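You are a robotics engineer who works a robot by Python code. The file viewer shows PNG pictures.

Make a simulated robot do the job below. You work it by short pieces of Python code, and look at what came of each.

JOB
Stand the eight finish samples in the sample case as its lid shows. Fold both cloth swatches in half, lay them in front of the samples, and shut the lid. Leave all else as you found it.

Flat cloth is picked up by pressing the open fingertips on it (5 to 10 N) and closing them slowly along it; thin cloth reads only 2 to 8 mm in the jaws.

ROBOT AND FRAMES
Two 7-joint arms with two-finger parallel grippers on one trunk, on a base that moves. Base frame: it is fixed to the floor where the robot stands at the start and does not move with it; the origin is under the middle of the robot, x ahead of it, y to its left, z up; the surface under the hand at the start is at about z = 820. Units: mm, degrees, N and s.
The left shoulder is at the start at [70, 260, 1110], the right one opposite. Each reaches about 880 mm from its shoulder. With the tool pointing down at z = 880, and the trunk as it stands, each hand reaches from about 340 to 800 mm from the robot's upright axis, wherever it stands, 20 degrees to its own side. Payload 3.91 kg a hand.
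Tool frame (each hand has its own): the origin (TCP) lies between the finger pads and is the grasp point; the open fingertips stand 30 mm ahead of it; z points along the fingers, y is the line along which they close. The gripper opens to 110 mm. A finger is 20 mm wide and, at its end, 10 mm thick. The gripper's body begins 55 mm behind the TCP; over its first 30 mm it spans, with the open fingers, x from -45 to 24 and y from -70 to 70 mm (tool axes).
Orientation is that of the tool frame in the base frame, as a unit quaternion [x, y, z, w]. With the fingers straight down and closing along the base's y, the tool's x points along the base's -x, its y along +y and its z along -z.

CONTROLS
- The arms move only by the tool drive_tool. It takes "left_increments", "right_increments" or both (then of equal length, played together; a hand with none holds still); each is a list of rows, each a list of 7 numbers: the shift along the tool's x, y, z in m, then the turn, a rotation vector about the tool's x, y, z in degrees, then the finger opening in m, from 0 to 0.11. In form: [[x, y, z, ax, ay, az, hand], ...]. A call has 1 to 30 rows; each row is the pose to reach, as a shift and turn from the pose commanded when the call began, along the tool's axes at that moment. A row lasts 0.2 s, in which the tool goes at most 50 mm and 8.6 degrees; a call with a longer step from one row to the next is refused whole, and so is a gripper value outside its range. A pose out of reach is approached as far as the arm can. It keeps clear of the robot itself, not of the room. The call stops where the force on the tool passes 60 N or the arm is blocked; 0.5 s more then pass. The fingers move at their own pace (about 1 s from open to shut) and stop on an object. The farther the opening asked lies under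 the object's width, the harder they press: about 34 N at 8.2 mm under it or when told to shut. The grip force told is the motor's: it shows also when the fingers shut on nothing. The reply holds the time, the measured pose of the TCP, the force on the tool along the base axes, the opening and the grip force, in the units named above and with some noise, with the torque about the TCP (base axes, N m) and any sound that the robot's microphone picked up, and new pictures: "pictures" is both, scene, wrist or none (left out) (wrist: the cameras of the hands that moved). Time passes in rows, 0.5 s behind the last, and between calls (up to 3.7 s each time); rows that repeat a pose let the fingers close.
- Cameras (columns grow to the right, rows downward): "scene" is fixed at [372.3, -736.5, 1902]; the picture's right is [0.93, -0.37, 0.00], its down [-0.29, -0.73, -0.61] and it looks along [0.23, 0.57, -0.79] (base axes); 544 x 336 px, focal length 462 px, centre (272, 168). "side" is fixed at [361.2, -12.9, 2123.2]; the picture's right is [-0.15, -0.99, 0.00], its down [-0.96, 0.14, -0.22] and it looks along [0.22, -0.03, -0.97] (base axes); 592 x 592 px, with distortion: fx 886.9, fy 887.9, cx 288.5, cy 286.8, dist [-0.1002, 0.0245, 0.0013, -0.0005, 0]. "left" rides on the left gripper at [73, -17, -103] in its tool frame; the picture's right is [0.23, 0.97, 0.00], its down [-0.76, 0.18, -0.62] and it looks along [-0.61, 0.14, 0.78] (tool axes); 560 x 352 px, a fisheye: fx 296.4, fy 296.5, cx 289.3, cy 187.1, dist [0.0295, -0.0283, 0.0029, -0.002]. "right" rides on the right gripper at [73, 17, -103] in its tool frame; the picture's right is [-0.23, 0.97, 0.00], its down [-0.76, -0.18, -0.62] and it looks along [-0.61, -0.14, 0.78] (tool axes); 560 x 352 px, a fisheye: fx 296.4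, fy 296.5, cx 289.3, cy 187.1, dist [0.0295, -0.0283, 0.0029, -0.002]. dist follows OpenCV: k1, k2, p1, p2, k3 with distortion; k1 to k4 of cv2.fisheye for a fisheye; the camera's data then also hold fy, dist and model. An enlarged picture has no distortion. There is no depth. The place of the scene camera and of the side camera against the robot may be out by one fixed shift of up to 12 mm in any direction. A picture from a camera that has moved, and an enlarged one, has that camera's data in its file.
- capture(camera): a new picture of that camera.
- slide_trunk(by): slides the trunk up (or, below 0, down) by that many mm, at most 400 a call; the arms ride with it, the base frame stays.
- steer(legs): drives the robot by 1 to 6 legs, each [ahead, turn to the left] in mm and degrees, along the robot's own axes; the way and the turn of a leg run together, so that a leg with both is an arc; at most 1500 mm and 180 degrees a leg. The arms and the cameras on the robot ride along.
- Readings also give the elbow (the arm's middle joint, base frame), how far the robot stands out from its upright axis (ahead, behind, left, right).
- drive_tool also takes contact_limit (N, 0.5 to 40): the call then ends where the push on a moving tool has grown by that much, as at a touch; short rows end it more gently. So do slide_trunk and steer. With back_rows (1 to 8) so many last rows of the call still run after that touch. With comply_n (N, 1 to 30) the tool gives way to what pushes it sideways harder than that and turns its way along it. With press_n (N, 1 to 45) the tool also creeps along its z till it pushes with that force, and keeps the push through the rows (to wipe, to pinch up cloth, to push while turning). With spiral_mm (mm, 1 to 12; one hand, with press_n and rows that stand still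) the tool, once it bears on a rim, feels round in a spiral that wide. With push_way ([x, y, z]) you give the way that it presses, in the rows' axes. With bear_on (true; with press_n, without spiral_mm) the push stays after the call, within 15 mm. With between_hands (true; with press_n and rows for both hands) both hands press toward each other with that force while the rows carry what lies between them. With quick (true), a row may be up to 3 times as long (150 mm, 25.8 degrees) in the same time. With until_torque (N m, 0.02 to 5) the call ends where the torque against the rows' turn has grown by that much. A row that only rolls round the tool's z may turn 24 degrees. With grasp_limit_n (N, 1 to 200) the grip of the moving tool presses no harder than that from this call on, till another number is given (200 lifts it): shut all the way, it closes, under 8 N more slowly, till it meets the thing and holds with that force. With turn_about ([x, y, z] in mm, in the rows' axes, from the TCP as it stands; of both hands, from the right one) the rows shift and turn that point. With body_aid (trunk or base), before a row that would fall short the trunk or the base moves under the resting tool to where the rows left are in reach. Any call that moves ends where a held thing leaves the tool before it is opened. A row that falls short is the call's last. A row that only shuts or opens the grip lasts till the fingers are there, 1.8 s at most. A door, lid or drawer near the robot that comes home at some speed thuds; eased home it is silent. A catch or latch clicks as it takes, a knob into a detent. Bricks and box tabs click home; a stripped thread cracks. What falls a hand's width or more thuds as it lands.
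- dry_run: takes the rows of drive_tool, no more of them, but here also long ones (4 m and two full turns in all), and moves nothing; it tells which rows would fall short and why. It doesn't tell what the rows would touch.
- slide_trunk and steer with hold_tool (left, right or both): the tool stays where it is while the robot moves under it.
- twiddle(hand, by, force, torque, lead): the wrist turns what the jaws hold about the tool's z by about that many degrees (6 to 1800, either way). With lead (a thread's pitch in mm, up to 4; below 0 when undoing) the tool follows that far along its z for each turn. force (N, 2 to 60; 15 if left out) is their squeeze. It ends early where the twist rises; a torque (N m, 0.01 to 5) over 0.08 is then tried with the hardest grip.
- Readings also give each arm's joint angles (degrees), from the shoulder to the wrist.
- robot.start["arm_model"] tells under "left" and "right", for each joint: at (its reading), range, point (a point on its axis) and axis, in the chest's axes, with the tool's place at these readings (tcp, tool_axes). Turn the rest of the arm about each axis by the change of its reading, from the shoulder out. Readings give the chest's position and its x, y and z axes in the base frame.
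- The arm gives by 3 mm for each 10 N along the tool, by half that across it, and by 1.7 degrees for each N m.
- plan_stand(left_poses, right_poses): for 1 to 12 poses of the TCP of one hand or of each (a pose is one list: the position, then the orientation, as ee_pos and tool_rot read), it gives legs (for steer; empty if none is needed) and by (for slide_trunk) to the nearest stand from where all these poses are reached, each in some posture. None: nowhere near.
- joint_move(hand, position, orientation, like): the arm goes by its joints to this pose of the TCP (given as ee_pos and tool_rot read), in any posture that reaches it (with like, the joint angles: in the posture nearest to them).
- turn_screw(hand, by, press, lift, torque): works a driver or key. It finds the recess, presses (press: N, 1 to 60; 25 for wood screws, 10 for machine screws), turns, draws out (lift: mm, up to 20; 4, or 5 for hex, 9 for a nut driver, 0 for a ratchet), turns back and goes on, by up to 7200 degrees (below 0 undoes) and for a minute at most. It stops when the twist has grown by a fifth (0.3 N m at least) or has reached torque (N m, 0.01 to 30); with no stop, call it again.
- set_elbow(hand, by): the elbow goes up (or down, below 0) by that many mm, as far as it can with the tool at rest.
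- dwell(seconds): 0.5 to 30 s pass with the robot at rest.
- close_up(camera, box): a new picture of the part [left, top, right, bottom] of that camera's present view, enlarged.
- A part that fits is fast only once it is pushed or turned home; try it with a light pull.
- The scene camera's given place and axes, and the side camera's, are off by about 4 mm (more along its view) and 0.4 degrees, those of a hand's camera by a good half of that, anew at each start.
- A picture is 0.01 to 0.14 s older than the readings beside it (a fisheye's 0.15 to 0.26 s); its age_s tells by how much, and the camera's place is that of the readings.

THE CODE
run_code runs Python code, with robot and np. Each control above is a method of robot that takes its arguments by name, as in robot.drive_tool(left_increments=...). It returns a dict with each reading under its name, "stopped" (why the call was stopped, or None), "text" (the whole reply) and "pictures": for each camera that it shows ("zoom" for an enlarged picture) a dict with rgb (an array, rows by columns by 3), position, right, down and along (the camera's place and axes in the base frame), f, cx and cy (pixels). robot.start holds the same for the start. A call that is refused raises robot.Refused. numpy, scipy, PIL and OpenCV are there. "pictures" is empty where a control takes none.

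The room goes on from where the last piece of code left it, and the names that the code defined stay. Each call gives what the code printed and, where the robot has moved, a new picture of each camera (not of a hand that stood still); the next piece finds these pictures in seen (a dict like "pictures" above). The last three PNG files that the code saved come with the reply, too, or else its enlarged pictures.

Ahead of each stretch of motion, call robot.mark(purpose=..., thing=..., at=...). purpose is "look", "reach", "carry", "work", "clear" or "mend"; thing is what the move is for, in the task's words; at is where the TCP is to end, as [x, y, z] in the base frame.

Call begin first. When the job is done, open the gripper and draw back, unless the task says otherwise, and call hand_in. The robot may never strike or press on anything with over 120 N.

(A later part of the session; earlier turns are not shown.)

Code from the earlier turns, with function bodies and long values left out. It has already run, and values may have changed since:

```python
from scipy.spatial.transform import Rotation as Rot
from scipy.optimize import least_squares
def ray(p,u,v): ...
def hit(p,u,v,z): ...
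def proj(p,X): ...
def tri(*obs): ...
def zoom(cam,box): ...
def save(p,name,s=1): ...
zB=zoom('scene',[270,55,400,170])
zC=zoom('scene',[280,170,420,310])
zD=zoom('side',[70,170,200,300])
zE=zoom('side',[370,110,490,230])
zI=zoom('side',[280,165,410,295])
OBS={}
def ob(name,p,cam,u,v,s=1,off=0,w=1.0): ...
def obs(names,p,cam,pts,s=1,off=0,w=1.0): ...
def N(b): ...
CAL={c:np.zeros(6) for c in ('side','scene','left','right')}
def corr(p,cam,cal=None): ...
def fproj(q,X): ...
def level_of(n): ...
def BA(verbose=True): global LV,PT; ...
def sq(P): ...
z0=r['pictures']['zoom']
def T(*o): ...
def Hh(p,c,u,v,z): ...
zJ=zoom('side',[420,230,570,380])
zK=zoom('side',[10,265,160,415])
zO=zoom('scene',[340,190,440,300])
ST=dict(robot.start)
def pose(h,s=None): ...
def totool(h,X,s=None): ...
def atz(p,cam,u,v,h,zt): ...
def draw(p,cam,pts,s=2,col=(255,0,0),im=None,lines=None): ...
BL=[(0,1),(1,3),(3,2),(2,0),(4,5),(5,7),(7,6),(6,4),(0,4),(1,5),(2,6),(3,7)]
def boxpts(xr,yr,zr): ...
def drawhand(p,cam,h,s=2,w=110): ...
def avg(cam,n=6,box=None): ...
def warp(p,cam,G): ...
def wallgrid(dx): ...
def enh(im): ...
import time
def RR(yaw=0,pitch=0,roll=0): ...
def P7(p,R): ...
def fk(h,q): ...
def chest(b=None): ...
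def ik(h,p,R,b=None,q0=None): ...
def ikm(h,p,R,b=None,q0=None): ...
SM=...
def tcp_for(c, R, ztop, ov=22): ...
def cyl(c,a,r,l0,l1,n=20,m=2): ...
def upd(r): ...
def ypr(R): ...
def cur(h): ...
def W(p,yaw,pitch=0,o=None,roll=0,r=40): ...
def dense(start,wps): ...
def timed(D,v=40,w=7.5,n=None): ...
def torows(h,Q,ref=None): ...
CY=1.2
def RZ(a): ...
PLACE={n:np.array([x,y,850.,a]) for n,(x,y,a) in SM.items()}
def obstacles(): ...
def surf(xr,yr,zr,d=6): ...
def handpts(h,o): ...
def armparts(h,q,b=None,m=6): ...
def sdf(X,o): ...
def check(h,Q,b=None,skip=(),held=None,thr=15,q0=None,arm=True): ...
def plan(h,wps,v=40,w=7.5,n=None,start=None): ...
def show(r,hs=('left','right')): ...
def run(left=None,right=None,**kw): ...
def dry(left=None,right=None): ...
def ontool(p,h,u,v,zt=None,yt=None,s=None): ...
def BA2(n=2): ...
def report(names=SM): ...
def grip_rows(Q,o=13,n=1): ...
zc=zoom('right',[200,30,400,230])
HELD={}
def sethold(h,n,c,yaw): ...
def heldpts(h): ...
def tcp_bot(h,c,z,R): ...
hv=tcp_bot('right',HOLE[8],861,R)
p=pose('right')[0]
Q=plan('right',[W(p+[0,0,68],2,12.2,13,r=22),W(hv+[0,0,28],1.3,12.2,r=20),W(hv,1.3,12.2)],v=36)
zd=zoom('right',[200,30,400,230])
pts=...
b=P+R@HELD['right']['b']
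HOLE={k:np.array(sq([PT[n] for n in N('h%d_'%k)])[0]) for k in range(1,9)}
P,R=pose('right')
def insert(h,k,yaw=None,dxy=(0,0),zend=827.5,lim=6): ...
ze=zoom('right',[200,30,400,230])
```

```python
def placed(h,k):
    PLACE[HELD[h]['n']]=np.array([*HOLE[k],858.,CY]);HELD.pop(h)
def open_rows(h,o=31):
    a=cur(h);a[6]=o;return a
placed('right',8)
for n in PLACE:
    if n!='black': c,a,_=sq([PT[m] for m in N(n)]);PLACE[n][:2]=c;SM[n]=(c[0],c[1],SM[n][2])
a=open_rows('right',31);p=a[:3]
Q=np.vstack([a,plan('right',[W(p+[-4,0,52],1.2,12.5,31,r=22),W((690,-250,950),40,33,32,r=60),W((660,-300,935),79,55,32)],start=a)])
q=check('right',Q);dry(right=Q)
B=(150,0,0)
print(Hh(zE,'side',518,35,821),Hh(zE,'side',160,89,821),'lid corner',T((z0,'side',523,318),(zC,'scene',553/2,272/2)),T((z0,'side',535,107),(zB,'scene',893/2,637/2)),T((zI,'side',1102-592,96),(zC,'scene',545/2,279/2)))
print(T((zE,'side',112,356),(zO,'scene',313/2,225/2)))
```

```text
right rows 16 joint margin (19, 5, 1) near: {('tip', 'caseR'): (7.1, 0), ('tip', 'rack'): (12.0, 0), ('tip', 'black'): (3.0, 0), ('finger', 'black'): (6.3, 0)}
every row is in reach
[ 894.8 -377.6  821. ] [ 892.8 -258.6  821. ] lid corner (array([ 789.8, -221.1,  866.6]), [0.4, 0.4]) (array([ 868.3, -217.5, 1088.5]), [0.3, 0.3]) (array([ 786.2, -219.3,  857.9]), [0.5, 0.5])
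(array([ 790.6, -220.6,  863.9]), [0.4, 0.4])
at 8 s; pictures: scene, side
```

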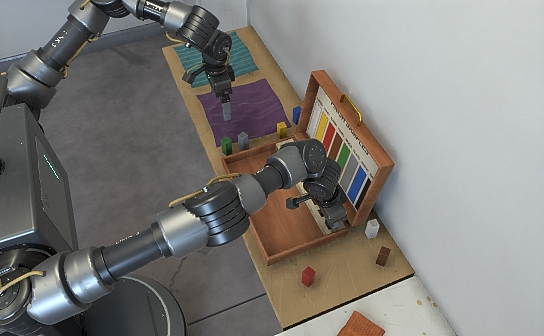

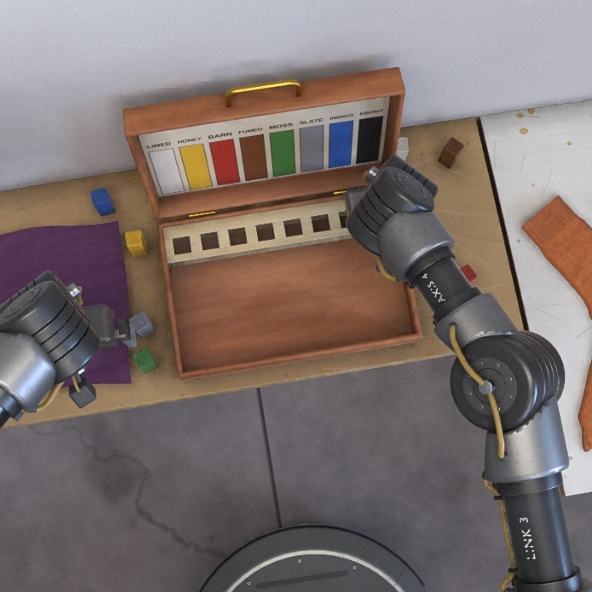

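```python
robot.mark(purpose='clear',thing='ebony finish sample',at=[660,-300,935])
r=run(right=Q)
robot.mark(purpose='reach',thing='limed finish sample',at=[810,-300,935])
r=upd(robot.steer(legs=[[150,0]]));show(r);print(r['robot x, y, heading'],r['chest position'])
zw=zoom('right',[180,20,400,240]);save(zw,'a.png',2)
```

```text
t 11.9 stopped: None
  right [659.9, -299.9, 933.2] [79.1 54.7  0.1] F [-1.7, -1.1, -0.2] w 30.8 gf 0.1 q [102.5, 45.7, -122.3, 70.5, -18.8, 52.6, 68.1]
  ["right joints allow a turn about the tool's z of: [140.0, -260.0]"]
t 14.0 stopped: None
  left [737.7, 238.2, 992.6] [-0.1  0.1  0. ] F [0.3, 0.0, -0.2] w 110.0 gf 0.0 q [123.2, 21.5, -124.6, 85.1, -71.7, 32.2, 149.4]
  right [810.4, -301.5, 934.0] [78.9 54.9  0.2] F [-1.7, -0.6, -0.1] w 30.8 gf 0.0 q [102.4, 45.8, -122.1, 70.4, -18.8, 52.6, 68.3]
[151.6, -1.5, -0.0] [151.0, -0.2, 1109.7]
at 14 s; pictures: scene, right, left, side, a.png
```

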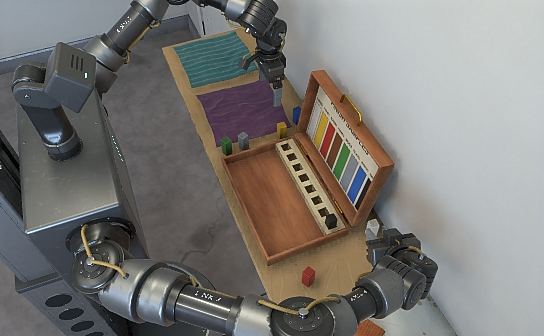

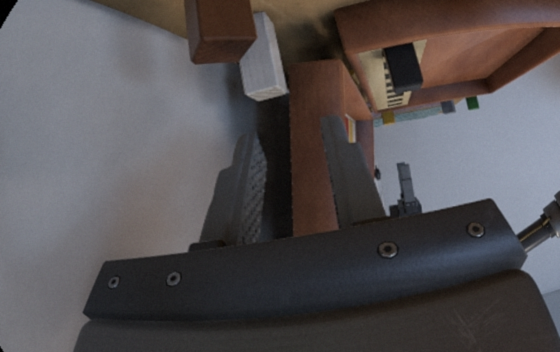

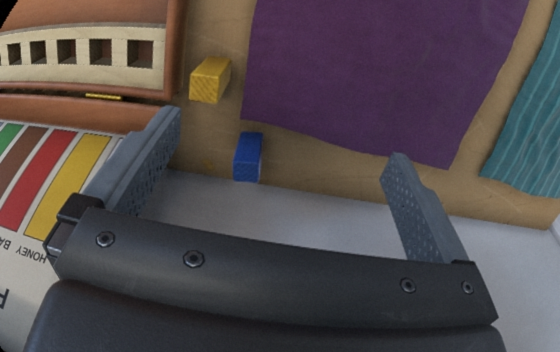

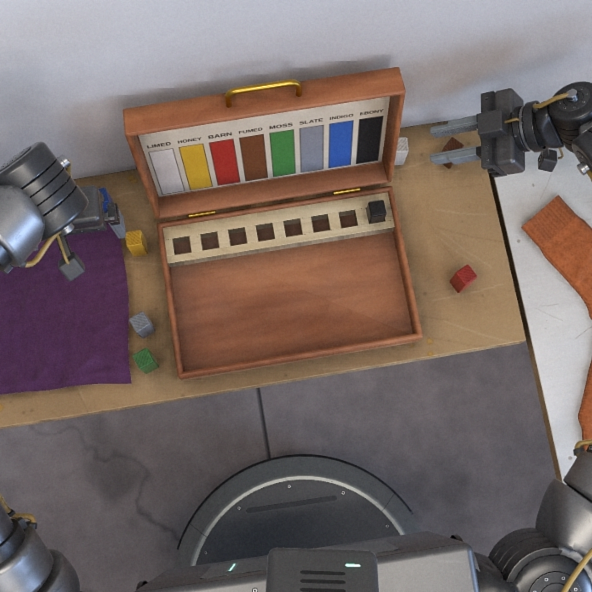

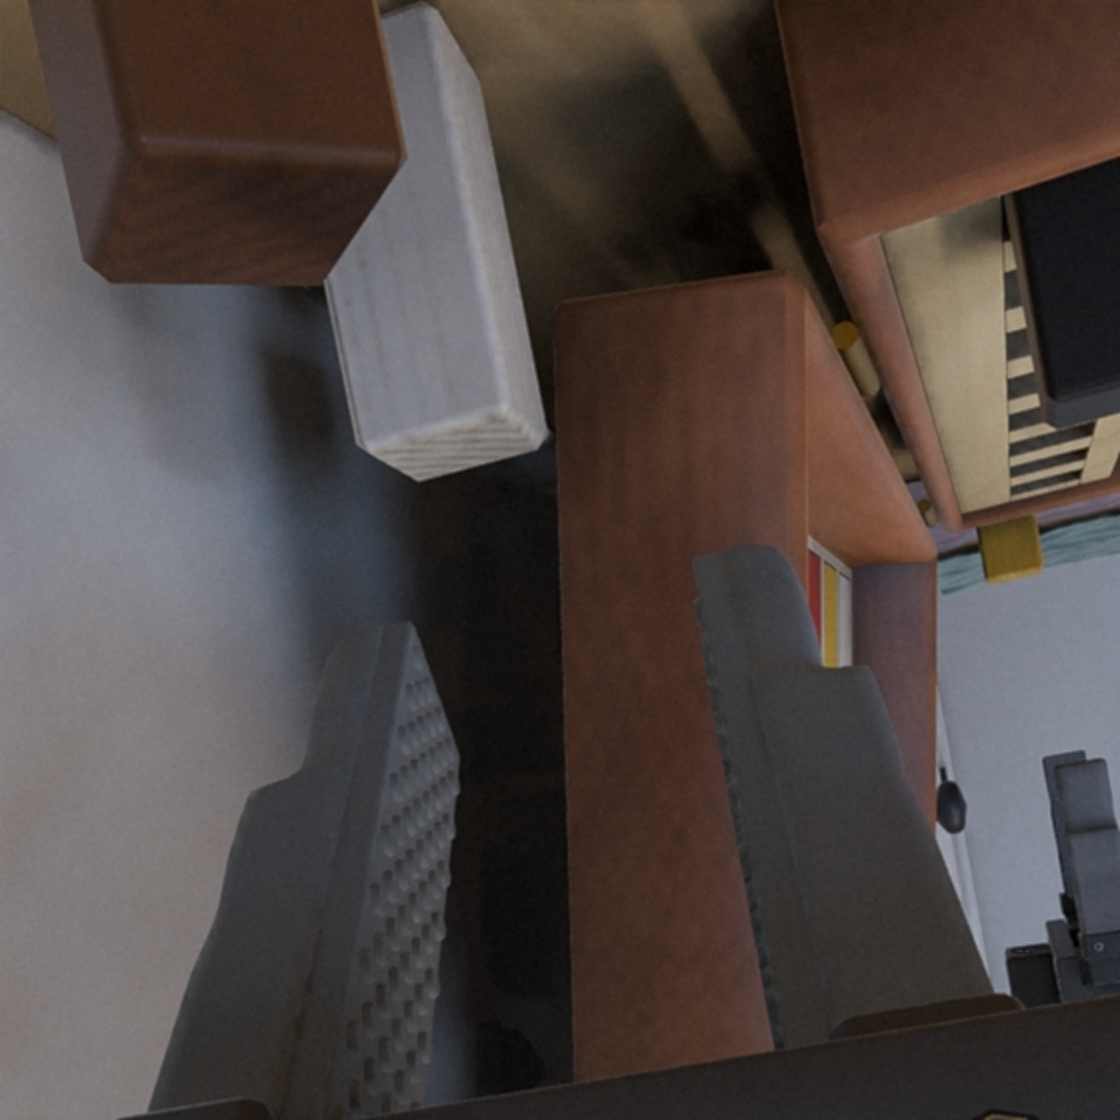

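```python
zl3=zoom('left',[170,40,290,200]);zl4=zoom('left',[20,10,190,130]);zs2=zoom('side',[380,80,530,230])
save(zl3,'a.png',2);save(zl4,'b.png',2)
def drawhand(p,cam,h,s=2,w=None):
    P,R=pose(h);im=None;w=w or ST[h+'_grip_width']
    for b in [((-23,23),(-56,56),(-98,-55)),((-10,10),(w/2,w/2+10),(0,30)),((-10,10),(-w/2-10,-w/2),(0,30))]:
        im=draw(p,cam,boxpts(*b)@R.T+P,s,im=im,lines=BL)
    return im
save(drawhand(zs2,'side','right',2),'c.png')
```

```text
at 14 s; pictures: a.png, b.png, c.png
```

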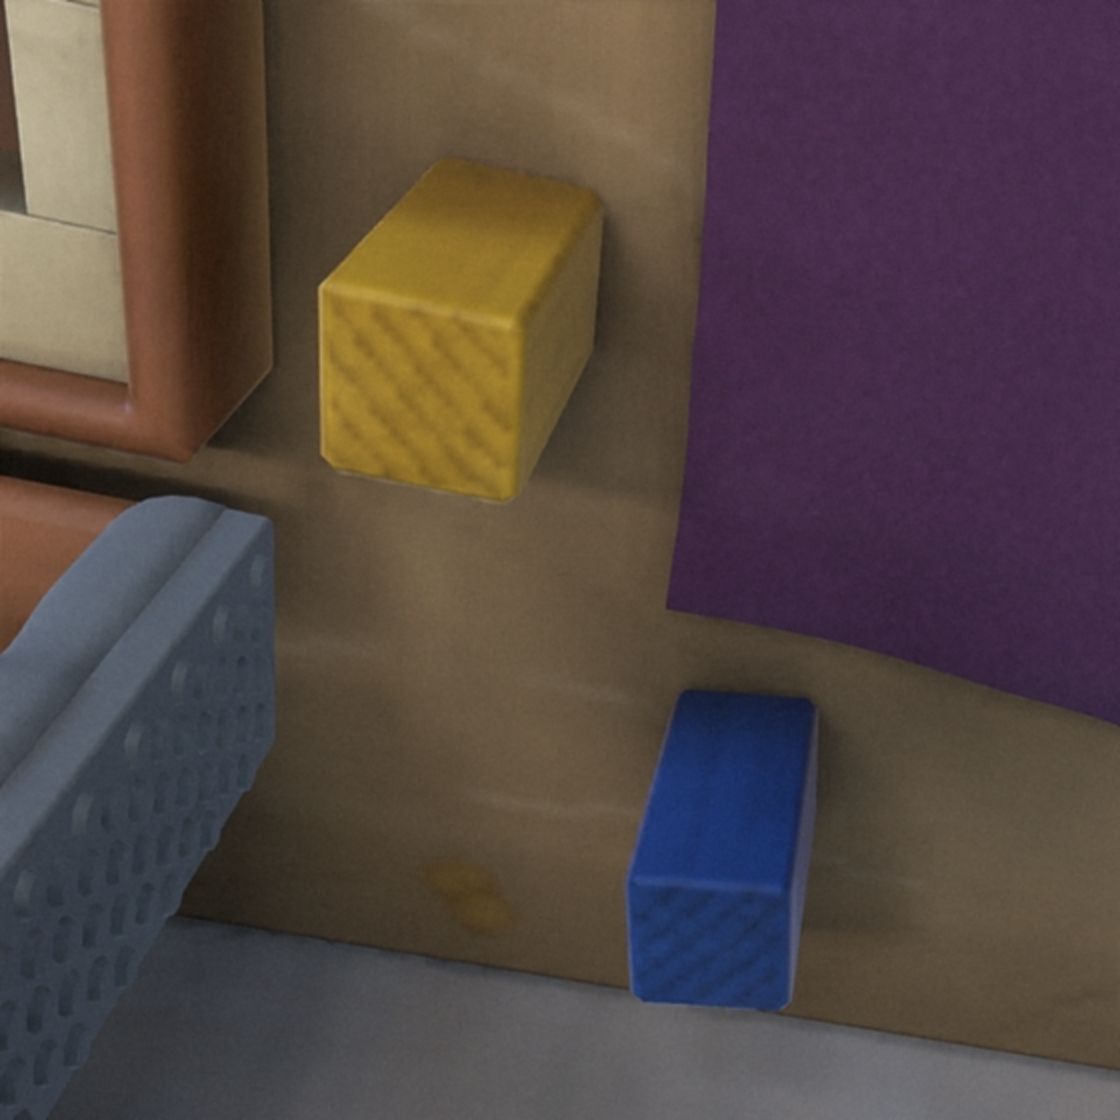

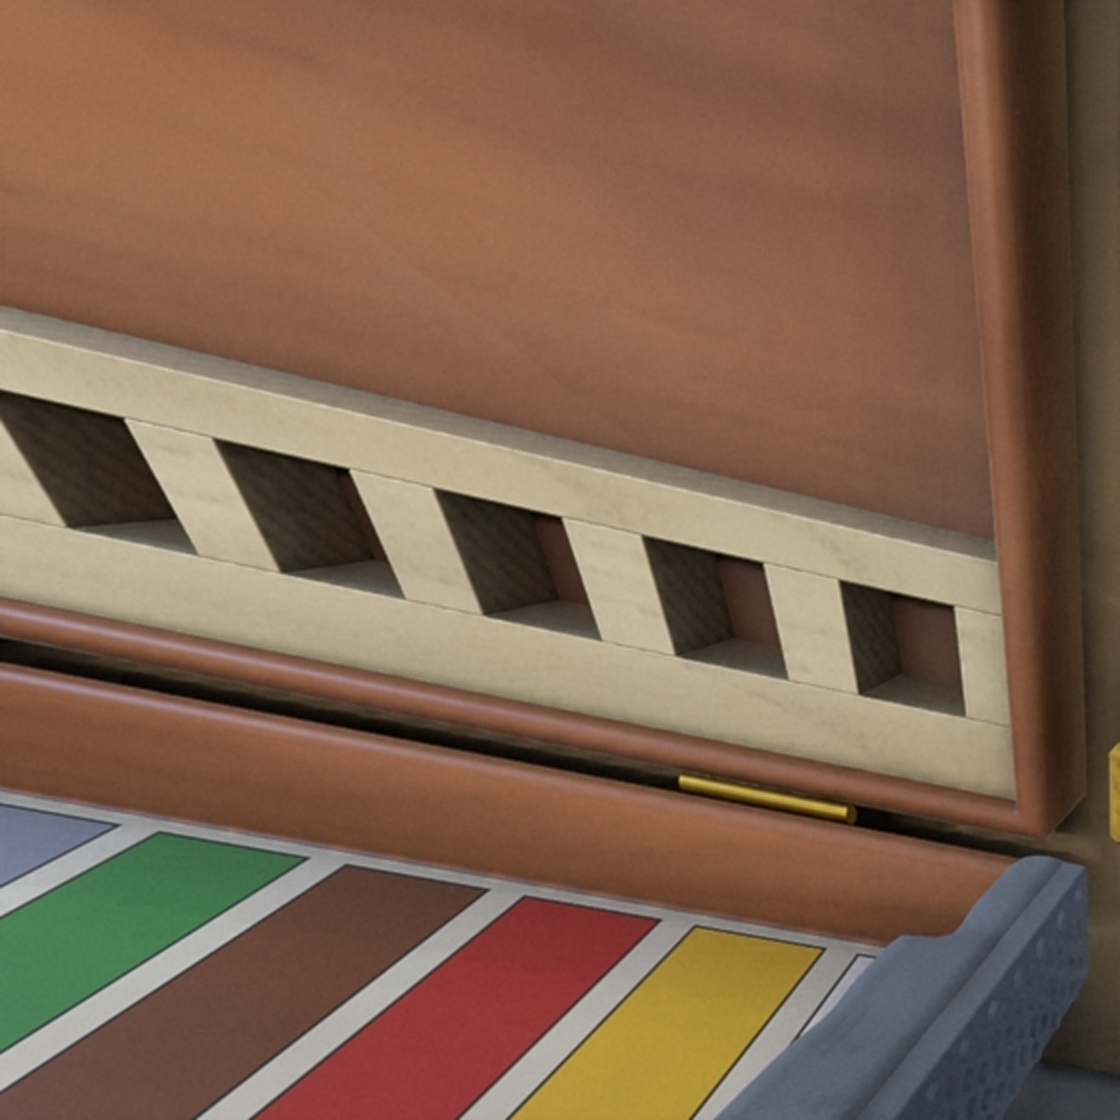

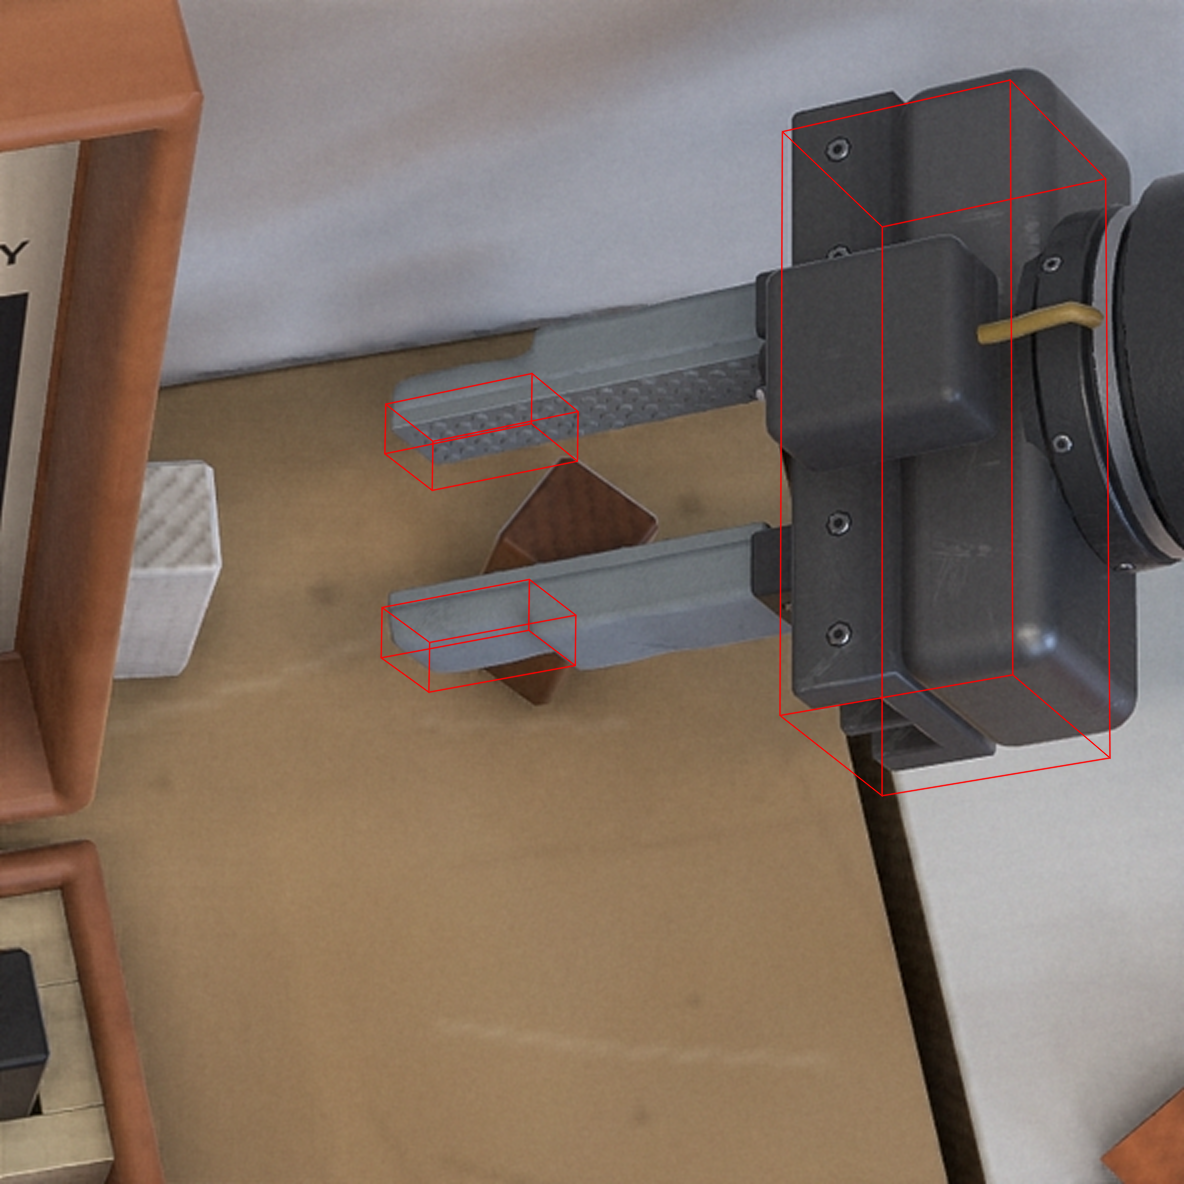

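```python
for n,o in OBS.items():
    for p,c,u,v,w in o:
        if c in('left','right'): p.setdefault('stand',0)
STAND=1
def zoom(cam,box):
    p=robot.close_up(camera=cam,box=box)['pictures']['zoom']
    if cam in('left','right'): p['stand']=STAND
    return p
for p in(zl3,zl4,zw): p['stand']=1
obs(N('yellow'),zl3,'left',[(514,503),(321,467),(320,288),(524,325)],2)
obs(N('blue'),zl3,'left',[(789,1010),(633,1001),(628,878),(792,888)],2)
ob('pFR',zl3,'left',666,609,2);ob('s3',zl3,'left',470,895,2,w=.5);ob('s3',zD,'side',284,45,w=.5)
for k,v in {1:[(966,716),(859,694),(839,580),(953,605)],2:[(789,679),(676,656),(642,535),(764,562)],3:[(601,640),(485,616),(434,488),(563,517)],4:[(404,598),(281,572),(213,438),(350,469)],5:[(197,554),(66,526),None,(124,418)]}.items(): obs(N('h%d_'%k),zl4,'left',v,2)
obs(N('white'),zw,'right',[(418,482),(356,445),(505,403),(549,441)],2)
obs(N('brown'),zw,'right',[(88,275),(135,140),(404,158),(325,287)],2)
for n in('yellow1','yellow2','white1','green2','red1'): OBS[n]=[(p,c,u,v,0.3 if c=='scene' else w) for p,c,u,v,w in OBS[n]]
TOOLOBS=[]  # (picture, cam, uv, world point as told, stand)
def tob(p,cam,u,v,h,t,s,st):
    P,R=pose(h,s);TOOLOBS.append((p,cam,np.array([u,v]),P+R@np.array(t),st))
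tob(zK,'side',426,322,'left',(22.5,-56,-55),robot.start,0);tob(zK,'side',414,180,'left',(-23,-56,-55),robot.start,0)
tob(zJ,'side',770-592,381,'right',(22.5,56,-55),robot.start,0);tob(zJ,'side',747-592,250,'right',(-23,56,-55),robot.start,0)
tob(zs2,'side',792/2,113/2,'right',(-23,-56,-55),ST,1);tob(zs2,'side',793/2,693/2,'right',(-23,56,-55),ST,1)
SOFF={0:np.zeros(3),1:np.zeros(3)}
def sx(X,off): return RZ(off[2])@(X-[150,0,0])+[150+off[0],off[1],0]
def corr(p,cam,cal=None,soff=None):
    c=(cal or CAL)[cam]; q=dict(p)
    A=np.stack([p['right'],p['down'],p['along']],1);U,_,Vt=np.linalg.svd(A);A=U@Vt
    q['position']=p['position']+(A@c[:3] if cam in('left','right') else c[:3])
    A2=A@Rot.from_rotvec(np.radians(c[3:])).as_matrix()
    if cam in('left','right'):
        off=(soff or SOFF).get(p.get('stand',STAND),np.zeros(3));q['position']=sx(q['position'],off);A2=RZ(off[2])@A2
    q['right'],q['down'],q['along']=A2.T
    return q
def BA(verbose=True):
    global PT,LV
    names=[n for n,o in OBS.items() if len(o)>1 or level_of(n)]
    lv=sorted({level_of(n) for n in names if level_of(n)});cams=list(CAL);sts=[s for s in SOFF if s!=STAND]
    X0=[PT[n] if n in PT else (tri(*[(corr(p,c),u,v) for p,c,u,v,w in OBS[n]])[0] if len(OBS[n])>1 else hit(corr(*OBS[n][0][:2]),*OBS[n][0][2:4],LV[level_of(n)])) for n in names]
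    pics={};rowsO=[]
    for i,n in enumerate(names):
        for p,c,u,v,w in OBS[n]:
            pics.setdefault(id(p),(p,c,[]))[2].append((i,u,v,w))
    pics=[(p,c,np.array(l)) for p,c,l in pics.values()]
    li=[(i,lv.index(level_of(n))) for i,n in enumerate(names) if level_of(n)];li=np.array(li)
    k0=27+len(lv);k1=k0+3*len(sts)
    x0=np.concatenate([np.concatenate([CAL[c] for c in cams]),np.zeros(3),[LV[l] for l in lv],np.ravel([SOFF[s] for s in sts]),np.ravel(X0)])
    def unpack(x):
        so={s:x[k0+3*i:k0+3*i+3] for i,s in enumerate(sts)};so[STAND]=np.zeros(3)
        return {c:x[6*i:6*i+6] for i,c in enumerate(cams)},x[24:27],x[27:k0],so,x[k1:].reshape(-1,3)
    def emm(q,X,uv):
        d=X-q['position'];z=d@q['along']
        return (np.stack([d@q['right']/z*q['f']+q['cx'],d@q['down']/z*q['f']+q['cy']],-1)-uv)*(z/q['f'])[...,None]
    def res(x,det=False):
        cal,sh,L,so,P=unpack(x);r=[];D=[]
        for p,c,l in pics:
            e=emm(corr(p,c,cal,so),P[l[:,0].astype(int)],l[:,1:3]);r.append((e*l[:,3:]/{'side':0.5,'scene':0.9,'left':0.6,'right':0.6}[c]).ravel())
            if det: D+=[(names[int(i)],c,ee.round(1).tolist()) for i,ee in zip(l[:,0],e)]
        for p,c,uv,X,st in TOOLOBS:
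            e=emm(corr(p,c,cal,so),sx(X,so[st])[None],uv);r.append(e.ravel()/0.8)
            if det: D.append(('tool',st,e.round(1).ravel().tolist()))
        r.append((P[li[:,0],2]-L[li[:,1]])/0.3)
        for c in('side','scene'): r+=[(cal[c][:3]-sh)/3.5,cal[c][3:]/0.3]
        for c in('left','right'): r+=[cal[c][:3]/1.5,cal[c][3:]/0.16]
        r+=[sh/6]+[so[s]/[3,3,0.3] for s in sts]
        return D if det else np.concatenate(r)
    s=least_squares(res,x0,loss='soft_l1',f_scale=2.0,x_scale='jac',max_nfev=60,ftol=1e-7)
    cal,sh,L,so,P=unpack(s.x);LV=dict(zip(lv,L));PT=dict(zip(names,P));SOFF.update(so)
    for c in cams: CAL[c]=cal[c].copy()
    print('cost',s.cost,s.nfev,'shift',sh.round(1),{k:round(float(v),1) for k,v in LV.items()},{k:v.round(2) for k,v in SOFF.items()})
    for c in cams: print(c,CAL[c].round(2))
    print('big:',[d for d in res(s.x,True) if np.abs(d[2]).max()>1.2 or d[0]=='tool'])
t=time.time();BA();print(time.time()-t);report()
print('edge',Hh(zE,'side',518,35,821),Hh(zE,'side',160,89,821),'lid corner',T((zE,'side',112,356),(zO,'scene',313/2,225/2),(zw,'right',793/2,270/2)))
o,d=ray(corr(zw,'right'),553/2,303/2);print([(y,(o+d*(y-o[1])/d[1]).round(1)) for y in(-222,-220,-218)])
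```

```text
cost 61.6994180394811 10 shift [-1.5  9.6  2.2] {'rack': 853.7, 'table': 820.7, 'top': 878.1} {0: array([-0.72,  0.59, -0.11]), 1: array([0., 0., 0.])}
side [ 2.07 11.72  2.07  0.04 -0.11 -0.09]
scene [-5.96 10.17  2.96  0.37 -0.11  0.28]
left [ 1.05 -3.2  -0.06 -0.15  0.1  -0.13]
right [-0.84  0.1  -1.28 -0.1   0.01 -0.05]
big: [('green2', 'scene', [-1.8, 0.7]), ('red1', 'scene', [0.2, -1.5]), ('h8_2', 'scene', [-0.4, -1.3]), ('white1', 'scene', [0.9, 2.4]), ('brown0', 'scene', [-0.1, 1.6]), ('black3', 'right', [1.3, -0.2]), ('yellow1', 'scene', [-0.6, 2.9]), ('yellow2', 'scene', [1.6, 2.2]), ('tool', 0, [1.0, -0.7]), ('tool', 0, [0.3, 0.2]), ('tool', 0, [-0.5, 0.7]), ('tool', 0, [-1.1, -0.2]), ('tool', 1, [-1.0, -1.0]), ('tool', 1, [-1.2, 0.2])]
1.9380457401275635
green (array([573.2, 178.8]), np.float64(22.0), array([22.9, 22.3, 22.6, 22.3]))
gray (array([626.7, 177.8]), np.float64(24.9), array([22.1, 21.9, 22.1, 22.5]))
yellow (array([751.4, 173.5]), np.float64(0.8), array([23.8, 22. , 23.7, 22.6]))
blue (array([823.5, 217.9]), np.float64(8.1), array([23.5, 21.5, 23.6, 21.7]))
black (array([ 571.1, -252.4]), np.float64(2.1), array([23.1, 22.1, 23. , 22.6]))
red (array([ 626.8, -299.7]), np.float64(26.7), array([21.9, 22.5, 22.1, 22.3]))
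brown (array([ 824.8, -318.6]), np.float64(44.4), array([22.4, 22.2, 22.7, 22.5]))
white (array([ 838.5, -237.9]), np.float64(-4.4), array([24.2, 22.5, 23.3, 22.6]))
{1: [736.7, 106.7], 2: [737.6, 64.8], 3: [738.5, 22.9], 4: [739.3, -19.0], 5: [740.0, -61.1], 6: [741.0, -102.8], 7: [741.8, -144.6], 8: [742.8, -186.7]}
edge [ 890.4 -376.4  821. ] [ 888.8 -258.1  821. ] lid corner (array([ 787.3, -219.6,  862.5]), [0.4, 0.9, 0.7])
[(-222, array([ 823.8, -222. ,  856.3])), (-220, array([ 824.4, -220. ,  855.5])), (-218, array([ 824.9, -218. ,  854.8]))]
at 14 s; pictures: none, as the robot has not moved
```

```python
HINGE=np.array([781.5,-40.3,859.])
_src=obstacles
def obstacles():
    O=_src();R_,c_,h_=O['wall'];O['wall']=(R_,c_+[-1.3,0,0],h_);return O
HOLE={k:np.array(sq([PT[n] for n in N('h%d_'%k)])[0]) for k in range(1,9)}
for n in PLACE:
    if n!='black': c,a,_=sq([PT[m] for m in N(n)]);PLACE[n][:2]=c;SM[n]=(c[0],c[1],a)
PLACE['black'][:2]=HOLE[8]
for yw in(80,79,78):
    R=RR(yw,55);gw=np.array([838.5,-237.9,864])-26*R[:,2];print(gw)
    check('right',[W(gw,yw,55,31)[0]],thr=25)
R=RR(79,55);gw=np.array([838.5,-237.9,864])-26*R[:,2];ap=np.array([np.cos(np.radians(79)),np.sin(np.radians(79)),0])
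pre=gw-ap*26+[0,0,18]
Q=plan('right',[W(pre,79,55,31)],v=22);check('right',Q,thr=20);dry(right=Q);print(pre)
```

```text
[ 834.80164925 -258.87438939  878.91298735]
right rows 1 joint margin (27, 3, 0) near: {('tip', 'wall'): (23.2, 0), ('tip', 'lidB'): (8.6, 0), ('tip', 'lidR'): (6.0, 0), ('tip', 'lidT'): (6.6, 0), ('tip', 'white'): (3.6, 0), ('finger', 'wall'): (21.5, 0), ('finger', 'brown'): (20.7, 0), ('finger', 'white'): (7.6, 0), ('body', 'wall'): (5.3, 0), ('body', 'brown'): (13.6, 0)}
[ 834.43615896 -258.80664977  878.91298735]
right rows 1 joint margin (27, 3, 0) near: {('tip', 'wall'): (23.1, 0), ('tip', 'lidB'): (8.3, 0), ('tip', 'lidR'): (5.6, 0), ('tip', 'lidT'): (6.2, 0), ('tip', 'white'): (3.4, 0), ('finger', 'wall'): (21.8, 0), ('finger', 'brown'): (20.7, 0), ('finger', 'white'): (7.7, 0), ('body', 'wall'): (6.4, 0), ('body', 'brown'): (13.6, 0)}
[ 834.07190655 -258.73254178  878.91298735]
right rows 1 joint margin (28, 3, 0) near: {('tip', 'wall'): (23.1, 0), ('tip', 'lidB'): (8.0, 0), ('tip', 'lidR'): (5.2, 0), ('tip', 'lidT'): (5.7, 0), ('tip', 'white'): (3.3, 0), ('finger', 'wall'): (22.1, 0), ('finger', 'lidR'): (24.8, 0), ('finger', 'brown'): (20.1, 0), ('finger', 'white'): (7.8, 0), ('body', 'wall'): (7.5, 0), ('body', 'brown'): (13.6, 0)}
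right rows 4 joint margin (25, 3, 0) near: {('tip', 'white'): (11.3, 3), ('body', 'wall'): (11.9, 3)}
every row is in reach
[ 829.47512508 -284.32895653  896.91298735]
at 14 s; pictures: scene, side
```

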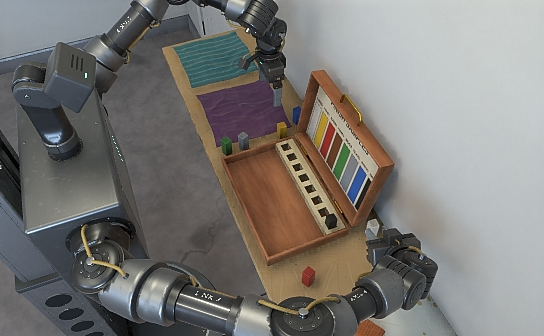

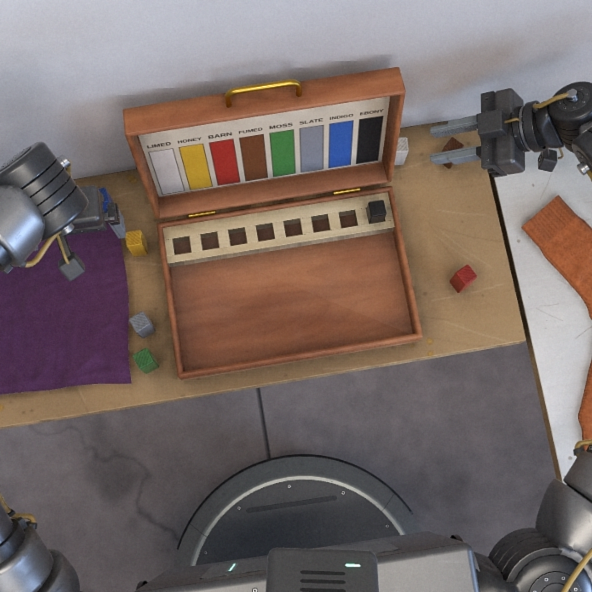

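```python
robot.mark(purpose='reach',thing='limed finish sample',at=[float(v) for v in gw])
Q=plan('right',[W(pre,79,55,34)],v=20)
r=run(right=Q)
zw2=zoom('right',[180,20,400,240]);zs3=zoom('side',[380,80,530,230])
def drawsample(p,cam,c,yaw,z0=821,s=2,im=None,col=(0,255,0)):
    return draw(p,cam,boxpts((-11.3,11.3),(-11.3,11.3),(0,57))@RZ(yaw).T+[c[0],c[1],z0],s,col,im,BL)
save(drawsample(zw2,'right',SM['white'],SM['white'][2],im=drawhand(zw2,'right','right',2)),'a.png');save(drawhand(zs3,'side','right',1.5),'b.png')
```

```text
t 15.1 stopped: None
  right [830.3, -284.4, 895.6] [78.9 54.8  0.3] F [-1.1, -1.0, 0.2] w 33.8 gf 0.1 q [96.3, 41.4, -120.4, 64.2, -16.6, 52.8, 67.5]
  ["right joints allow a turn about the tool's z of: [150.0, -260.0]"]
at 15 s; pictures: scene, right, side, a.png, b.png
```

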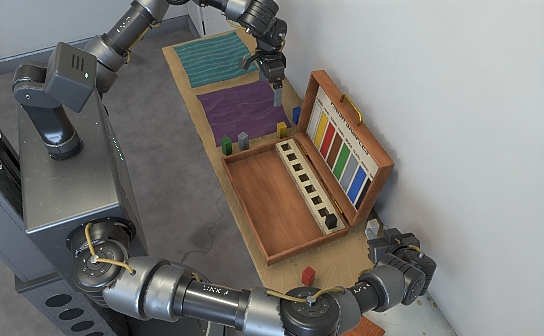

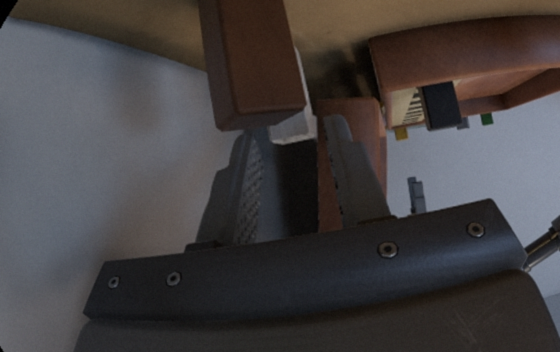

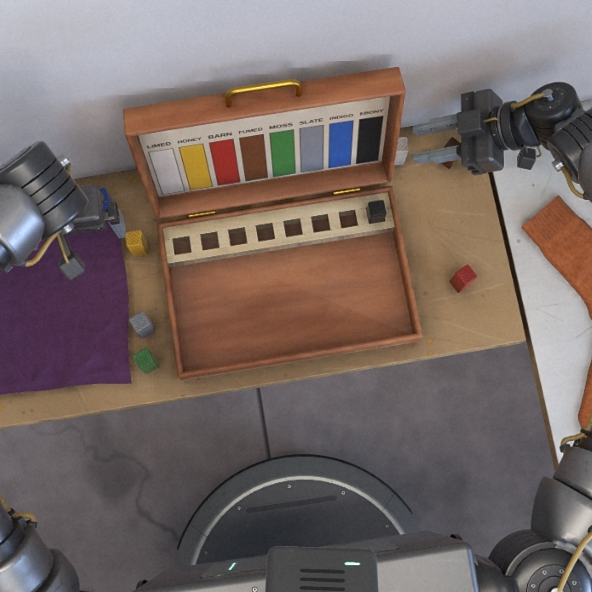

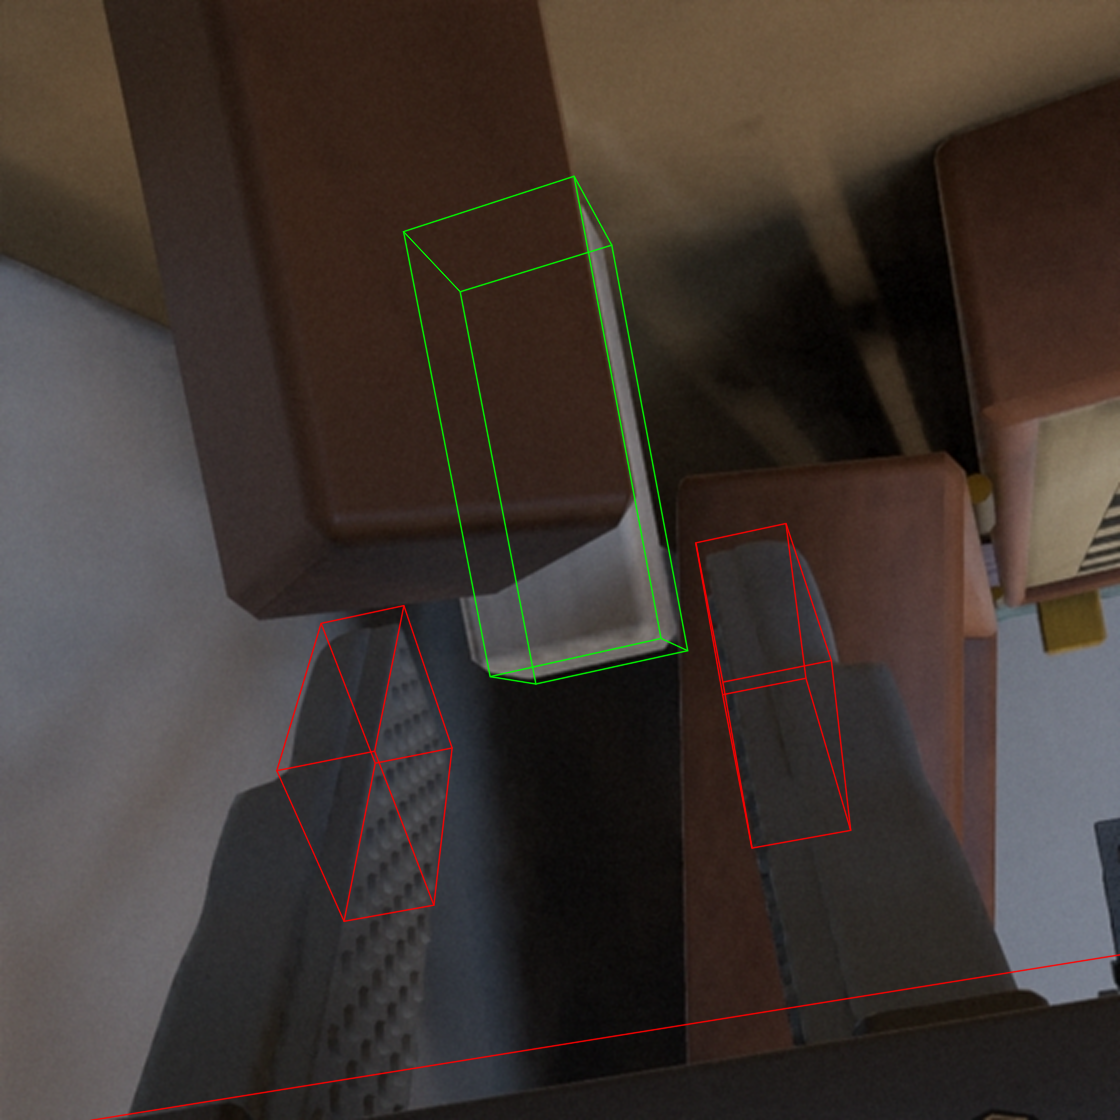

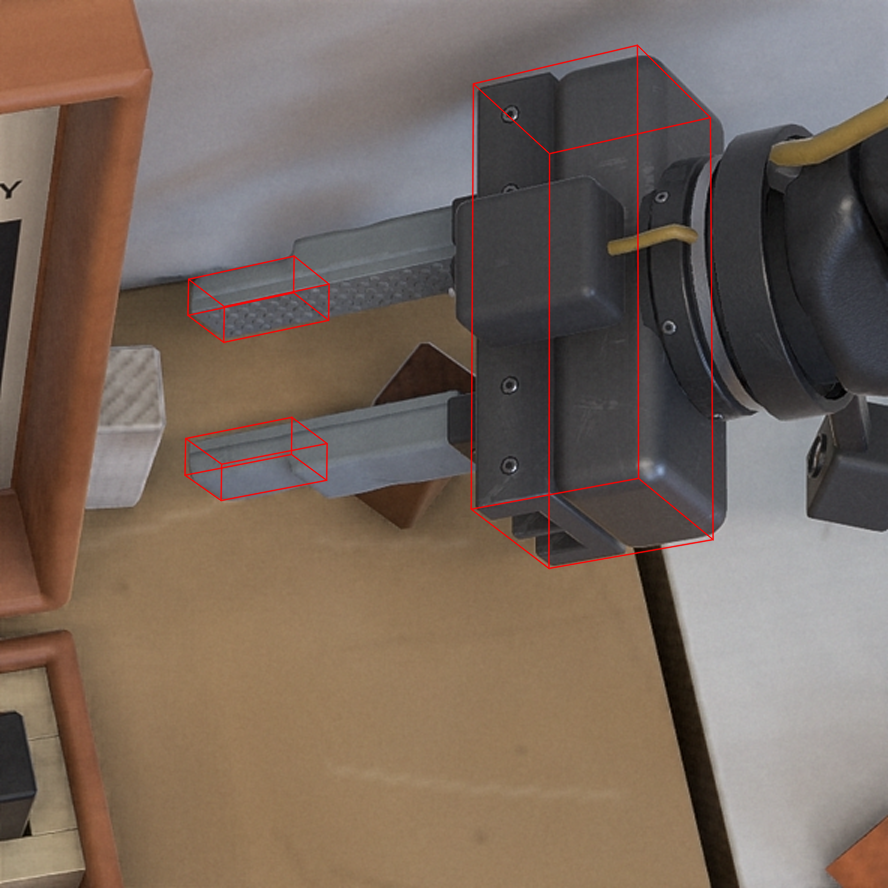

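```python
gw2=gw+[0.6,0,0.5]
Q=plan('right',[W(gw2,79.3,55,34)],v=8)
check('right',Q,thr=10)
r=run(right=Q,contact_limit=4)
if r['stopped'] is None:
    a=cur('right');a[6]=13;r=run(right=[a])
zw3=zoom('right',[180,20,400,240]);zs4=zoom('side',[360,90,480,210]);zc4=zoom('scene',[340,190,440,300])
save(zw3,'a.png',1.5);save(zs4,'b.png',1.5);save(zc4,'c.png',2)
```

```text
right rows 6 joint margin (27, 3, 0) near: {('tip', 'white'): (4.6, 5), ('body', 'wall'): (5.6, 5), ('tip', 'lidR'): (5.4, 5), ('tip', 'lidT'): (6.4, 5), ('tip', 'lidB'): (8.3, 5), ('finger', 'white'): (8.6, 5)}
t 17.1 stopped: None
  right [835.2, -259.2, 880.1] [79.2 55.1 -0.1] F [-1.5, -0.6, -0.1] w 33.8 gf 0.1 q [93.8, 39.1, -118.8, 63.8, -15.7, 50.4, 67.6]
  ["right joints allow a turn about the tool's z of: [150.0, -260.0]"]
t 17.8 stopped: None
  right [834.5, -258.9, 879.7] [79.2 55.1 -0.1] F [-1.4, -0.5, 0.1] w 22.8 gf 34.1 q [93.8, 39.2, -118.7, 64.1, -15.8, 50.2, 67.6]
  ["right joints allow a turn about the tool's z of: [150.0, -260.0]"]
at 18 s; pictures: scene, right, side, a.png, b.png, c.png
```

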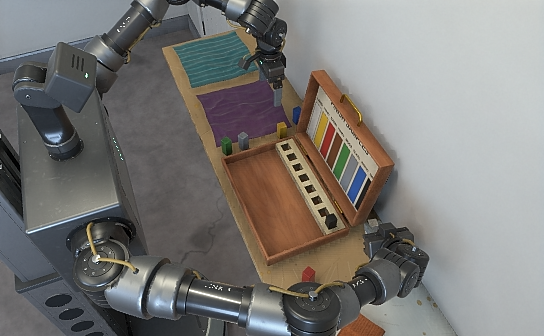

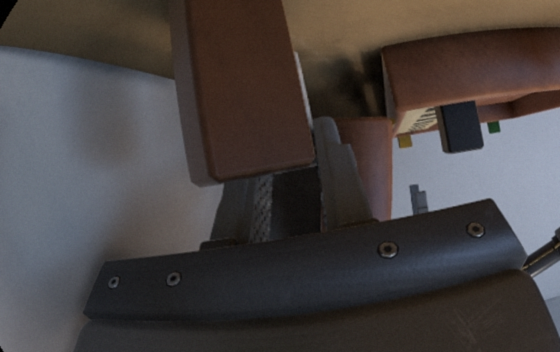

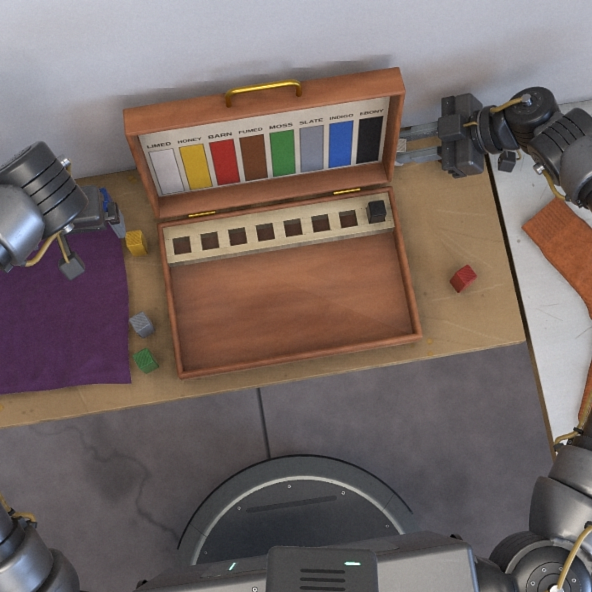

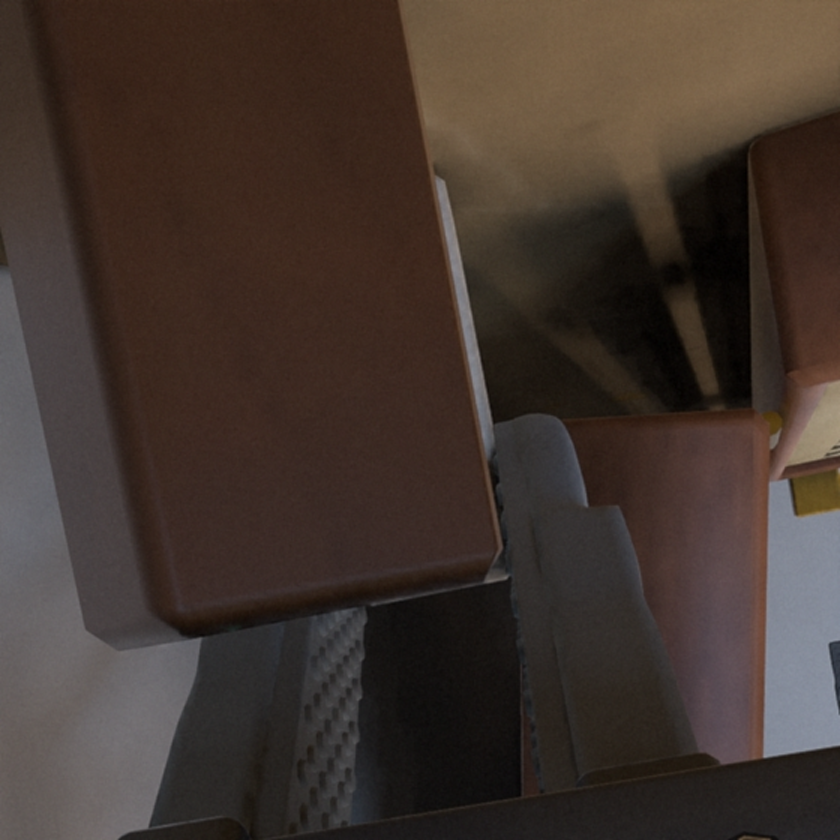

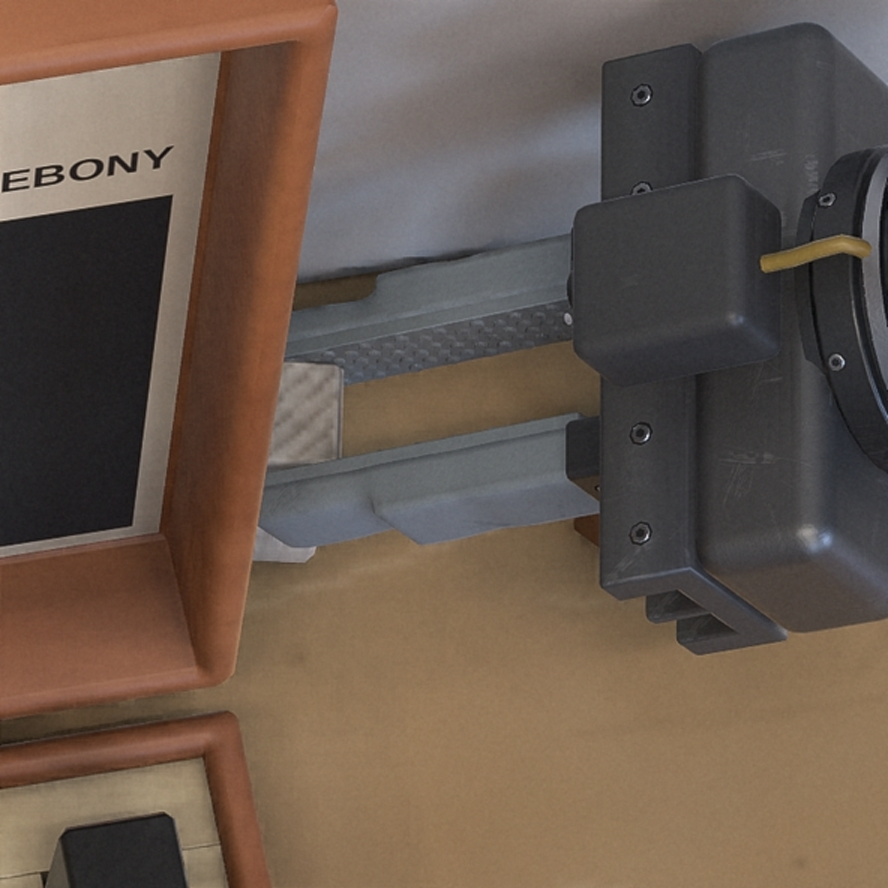

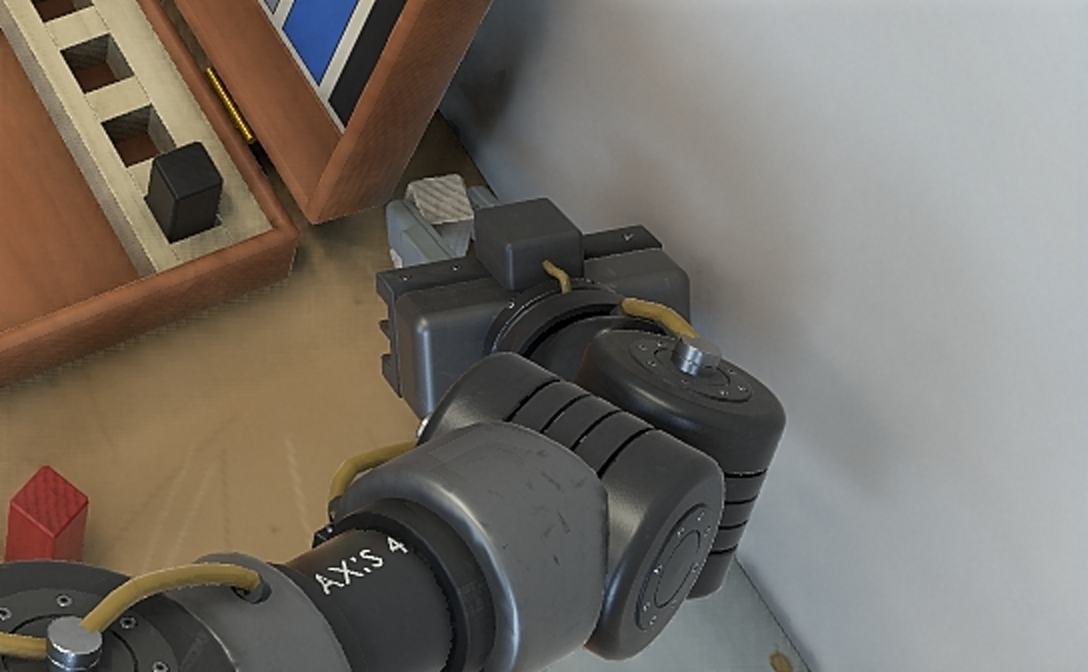

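```python
sethold('right','white',(838.6,-237.9),79.2)
R=RR(91.2,55);hv=tcp_bot('right',HOLE[1],862,R);p=pose('right')[0]
Q=plan('right',[W(p+[-5,-14,88],79.2,55,13,r=22),W((706,-270,972),85,55,r=50),W((706,20,960),91.2,55,r=50),W(hv+[-2,0,26],91.2,55,r=14),W(hv,91.2,55)],v=38)
check('right',Q,held=heldpts('right'),thr=22);dry(right=Q)
```

```text
bottom in tool [35.9  0.  51.2]
right rows 17 joint margin (27, 3, 3) near: {('tip', 'lidB'): (21.1, 0), ('tip', 'lidR'): (9.3, 0), ('tip', 'lidT'): (9.6, 0), ('body', 'wall'): (7.3, 0), ('held', 'table'): (16.6, 0), ('held', 'lidB'): (9.6, 0), ('held', 'lidR'): (9.0, 0), ('held', 'lidT'): (9.0, 0), ('held', 'caseL'): (12.8, 16), ('held', 'caseB'): (21.0, 16), ('held', 'rack'): (10.0, 16)}
every row is in reach
at 18 s; pictures: scene, side
```

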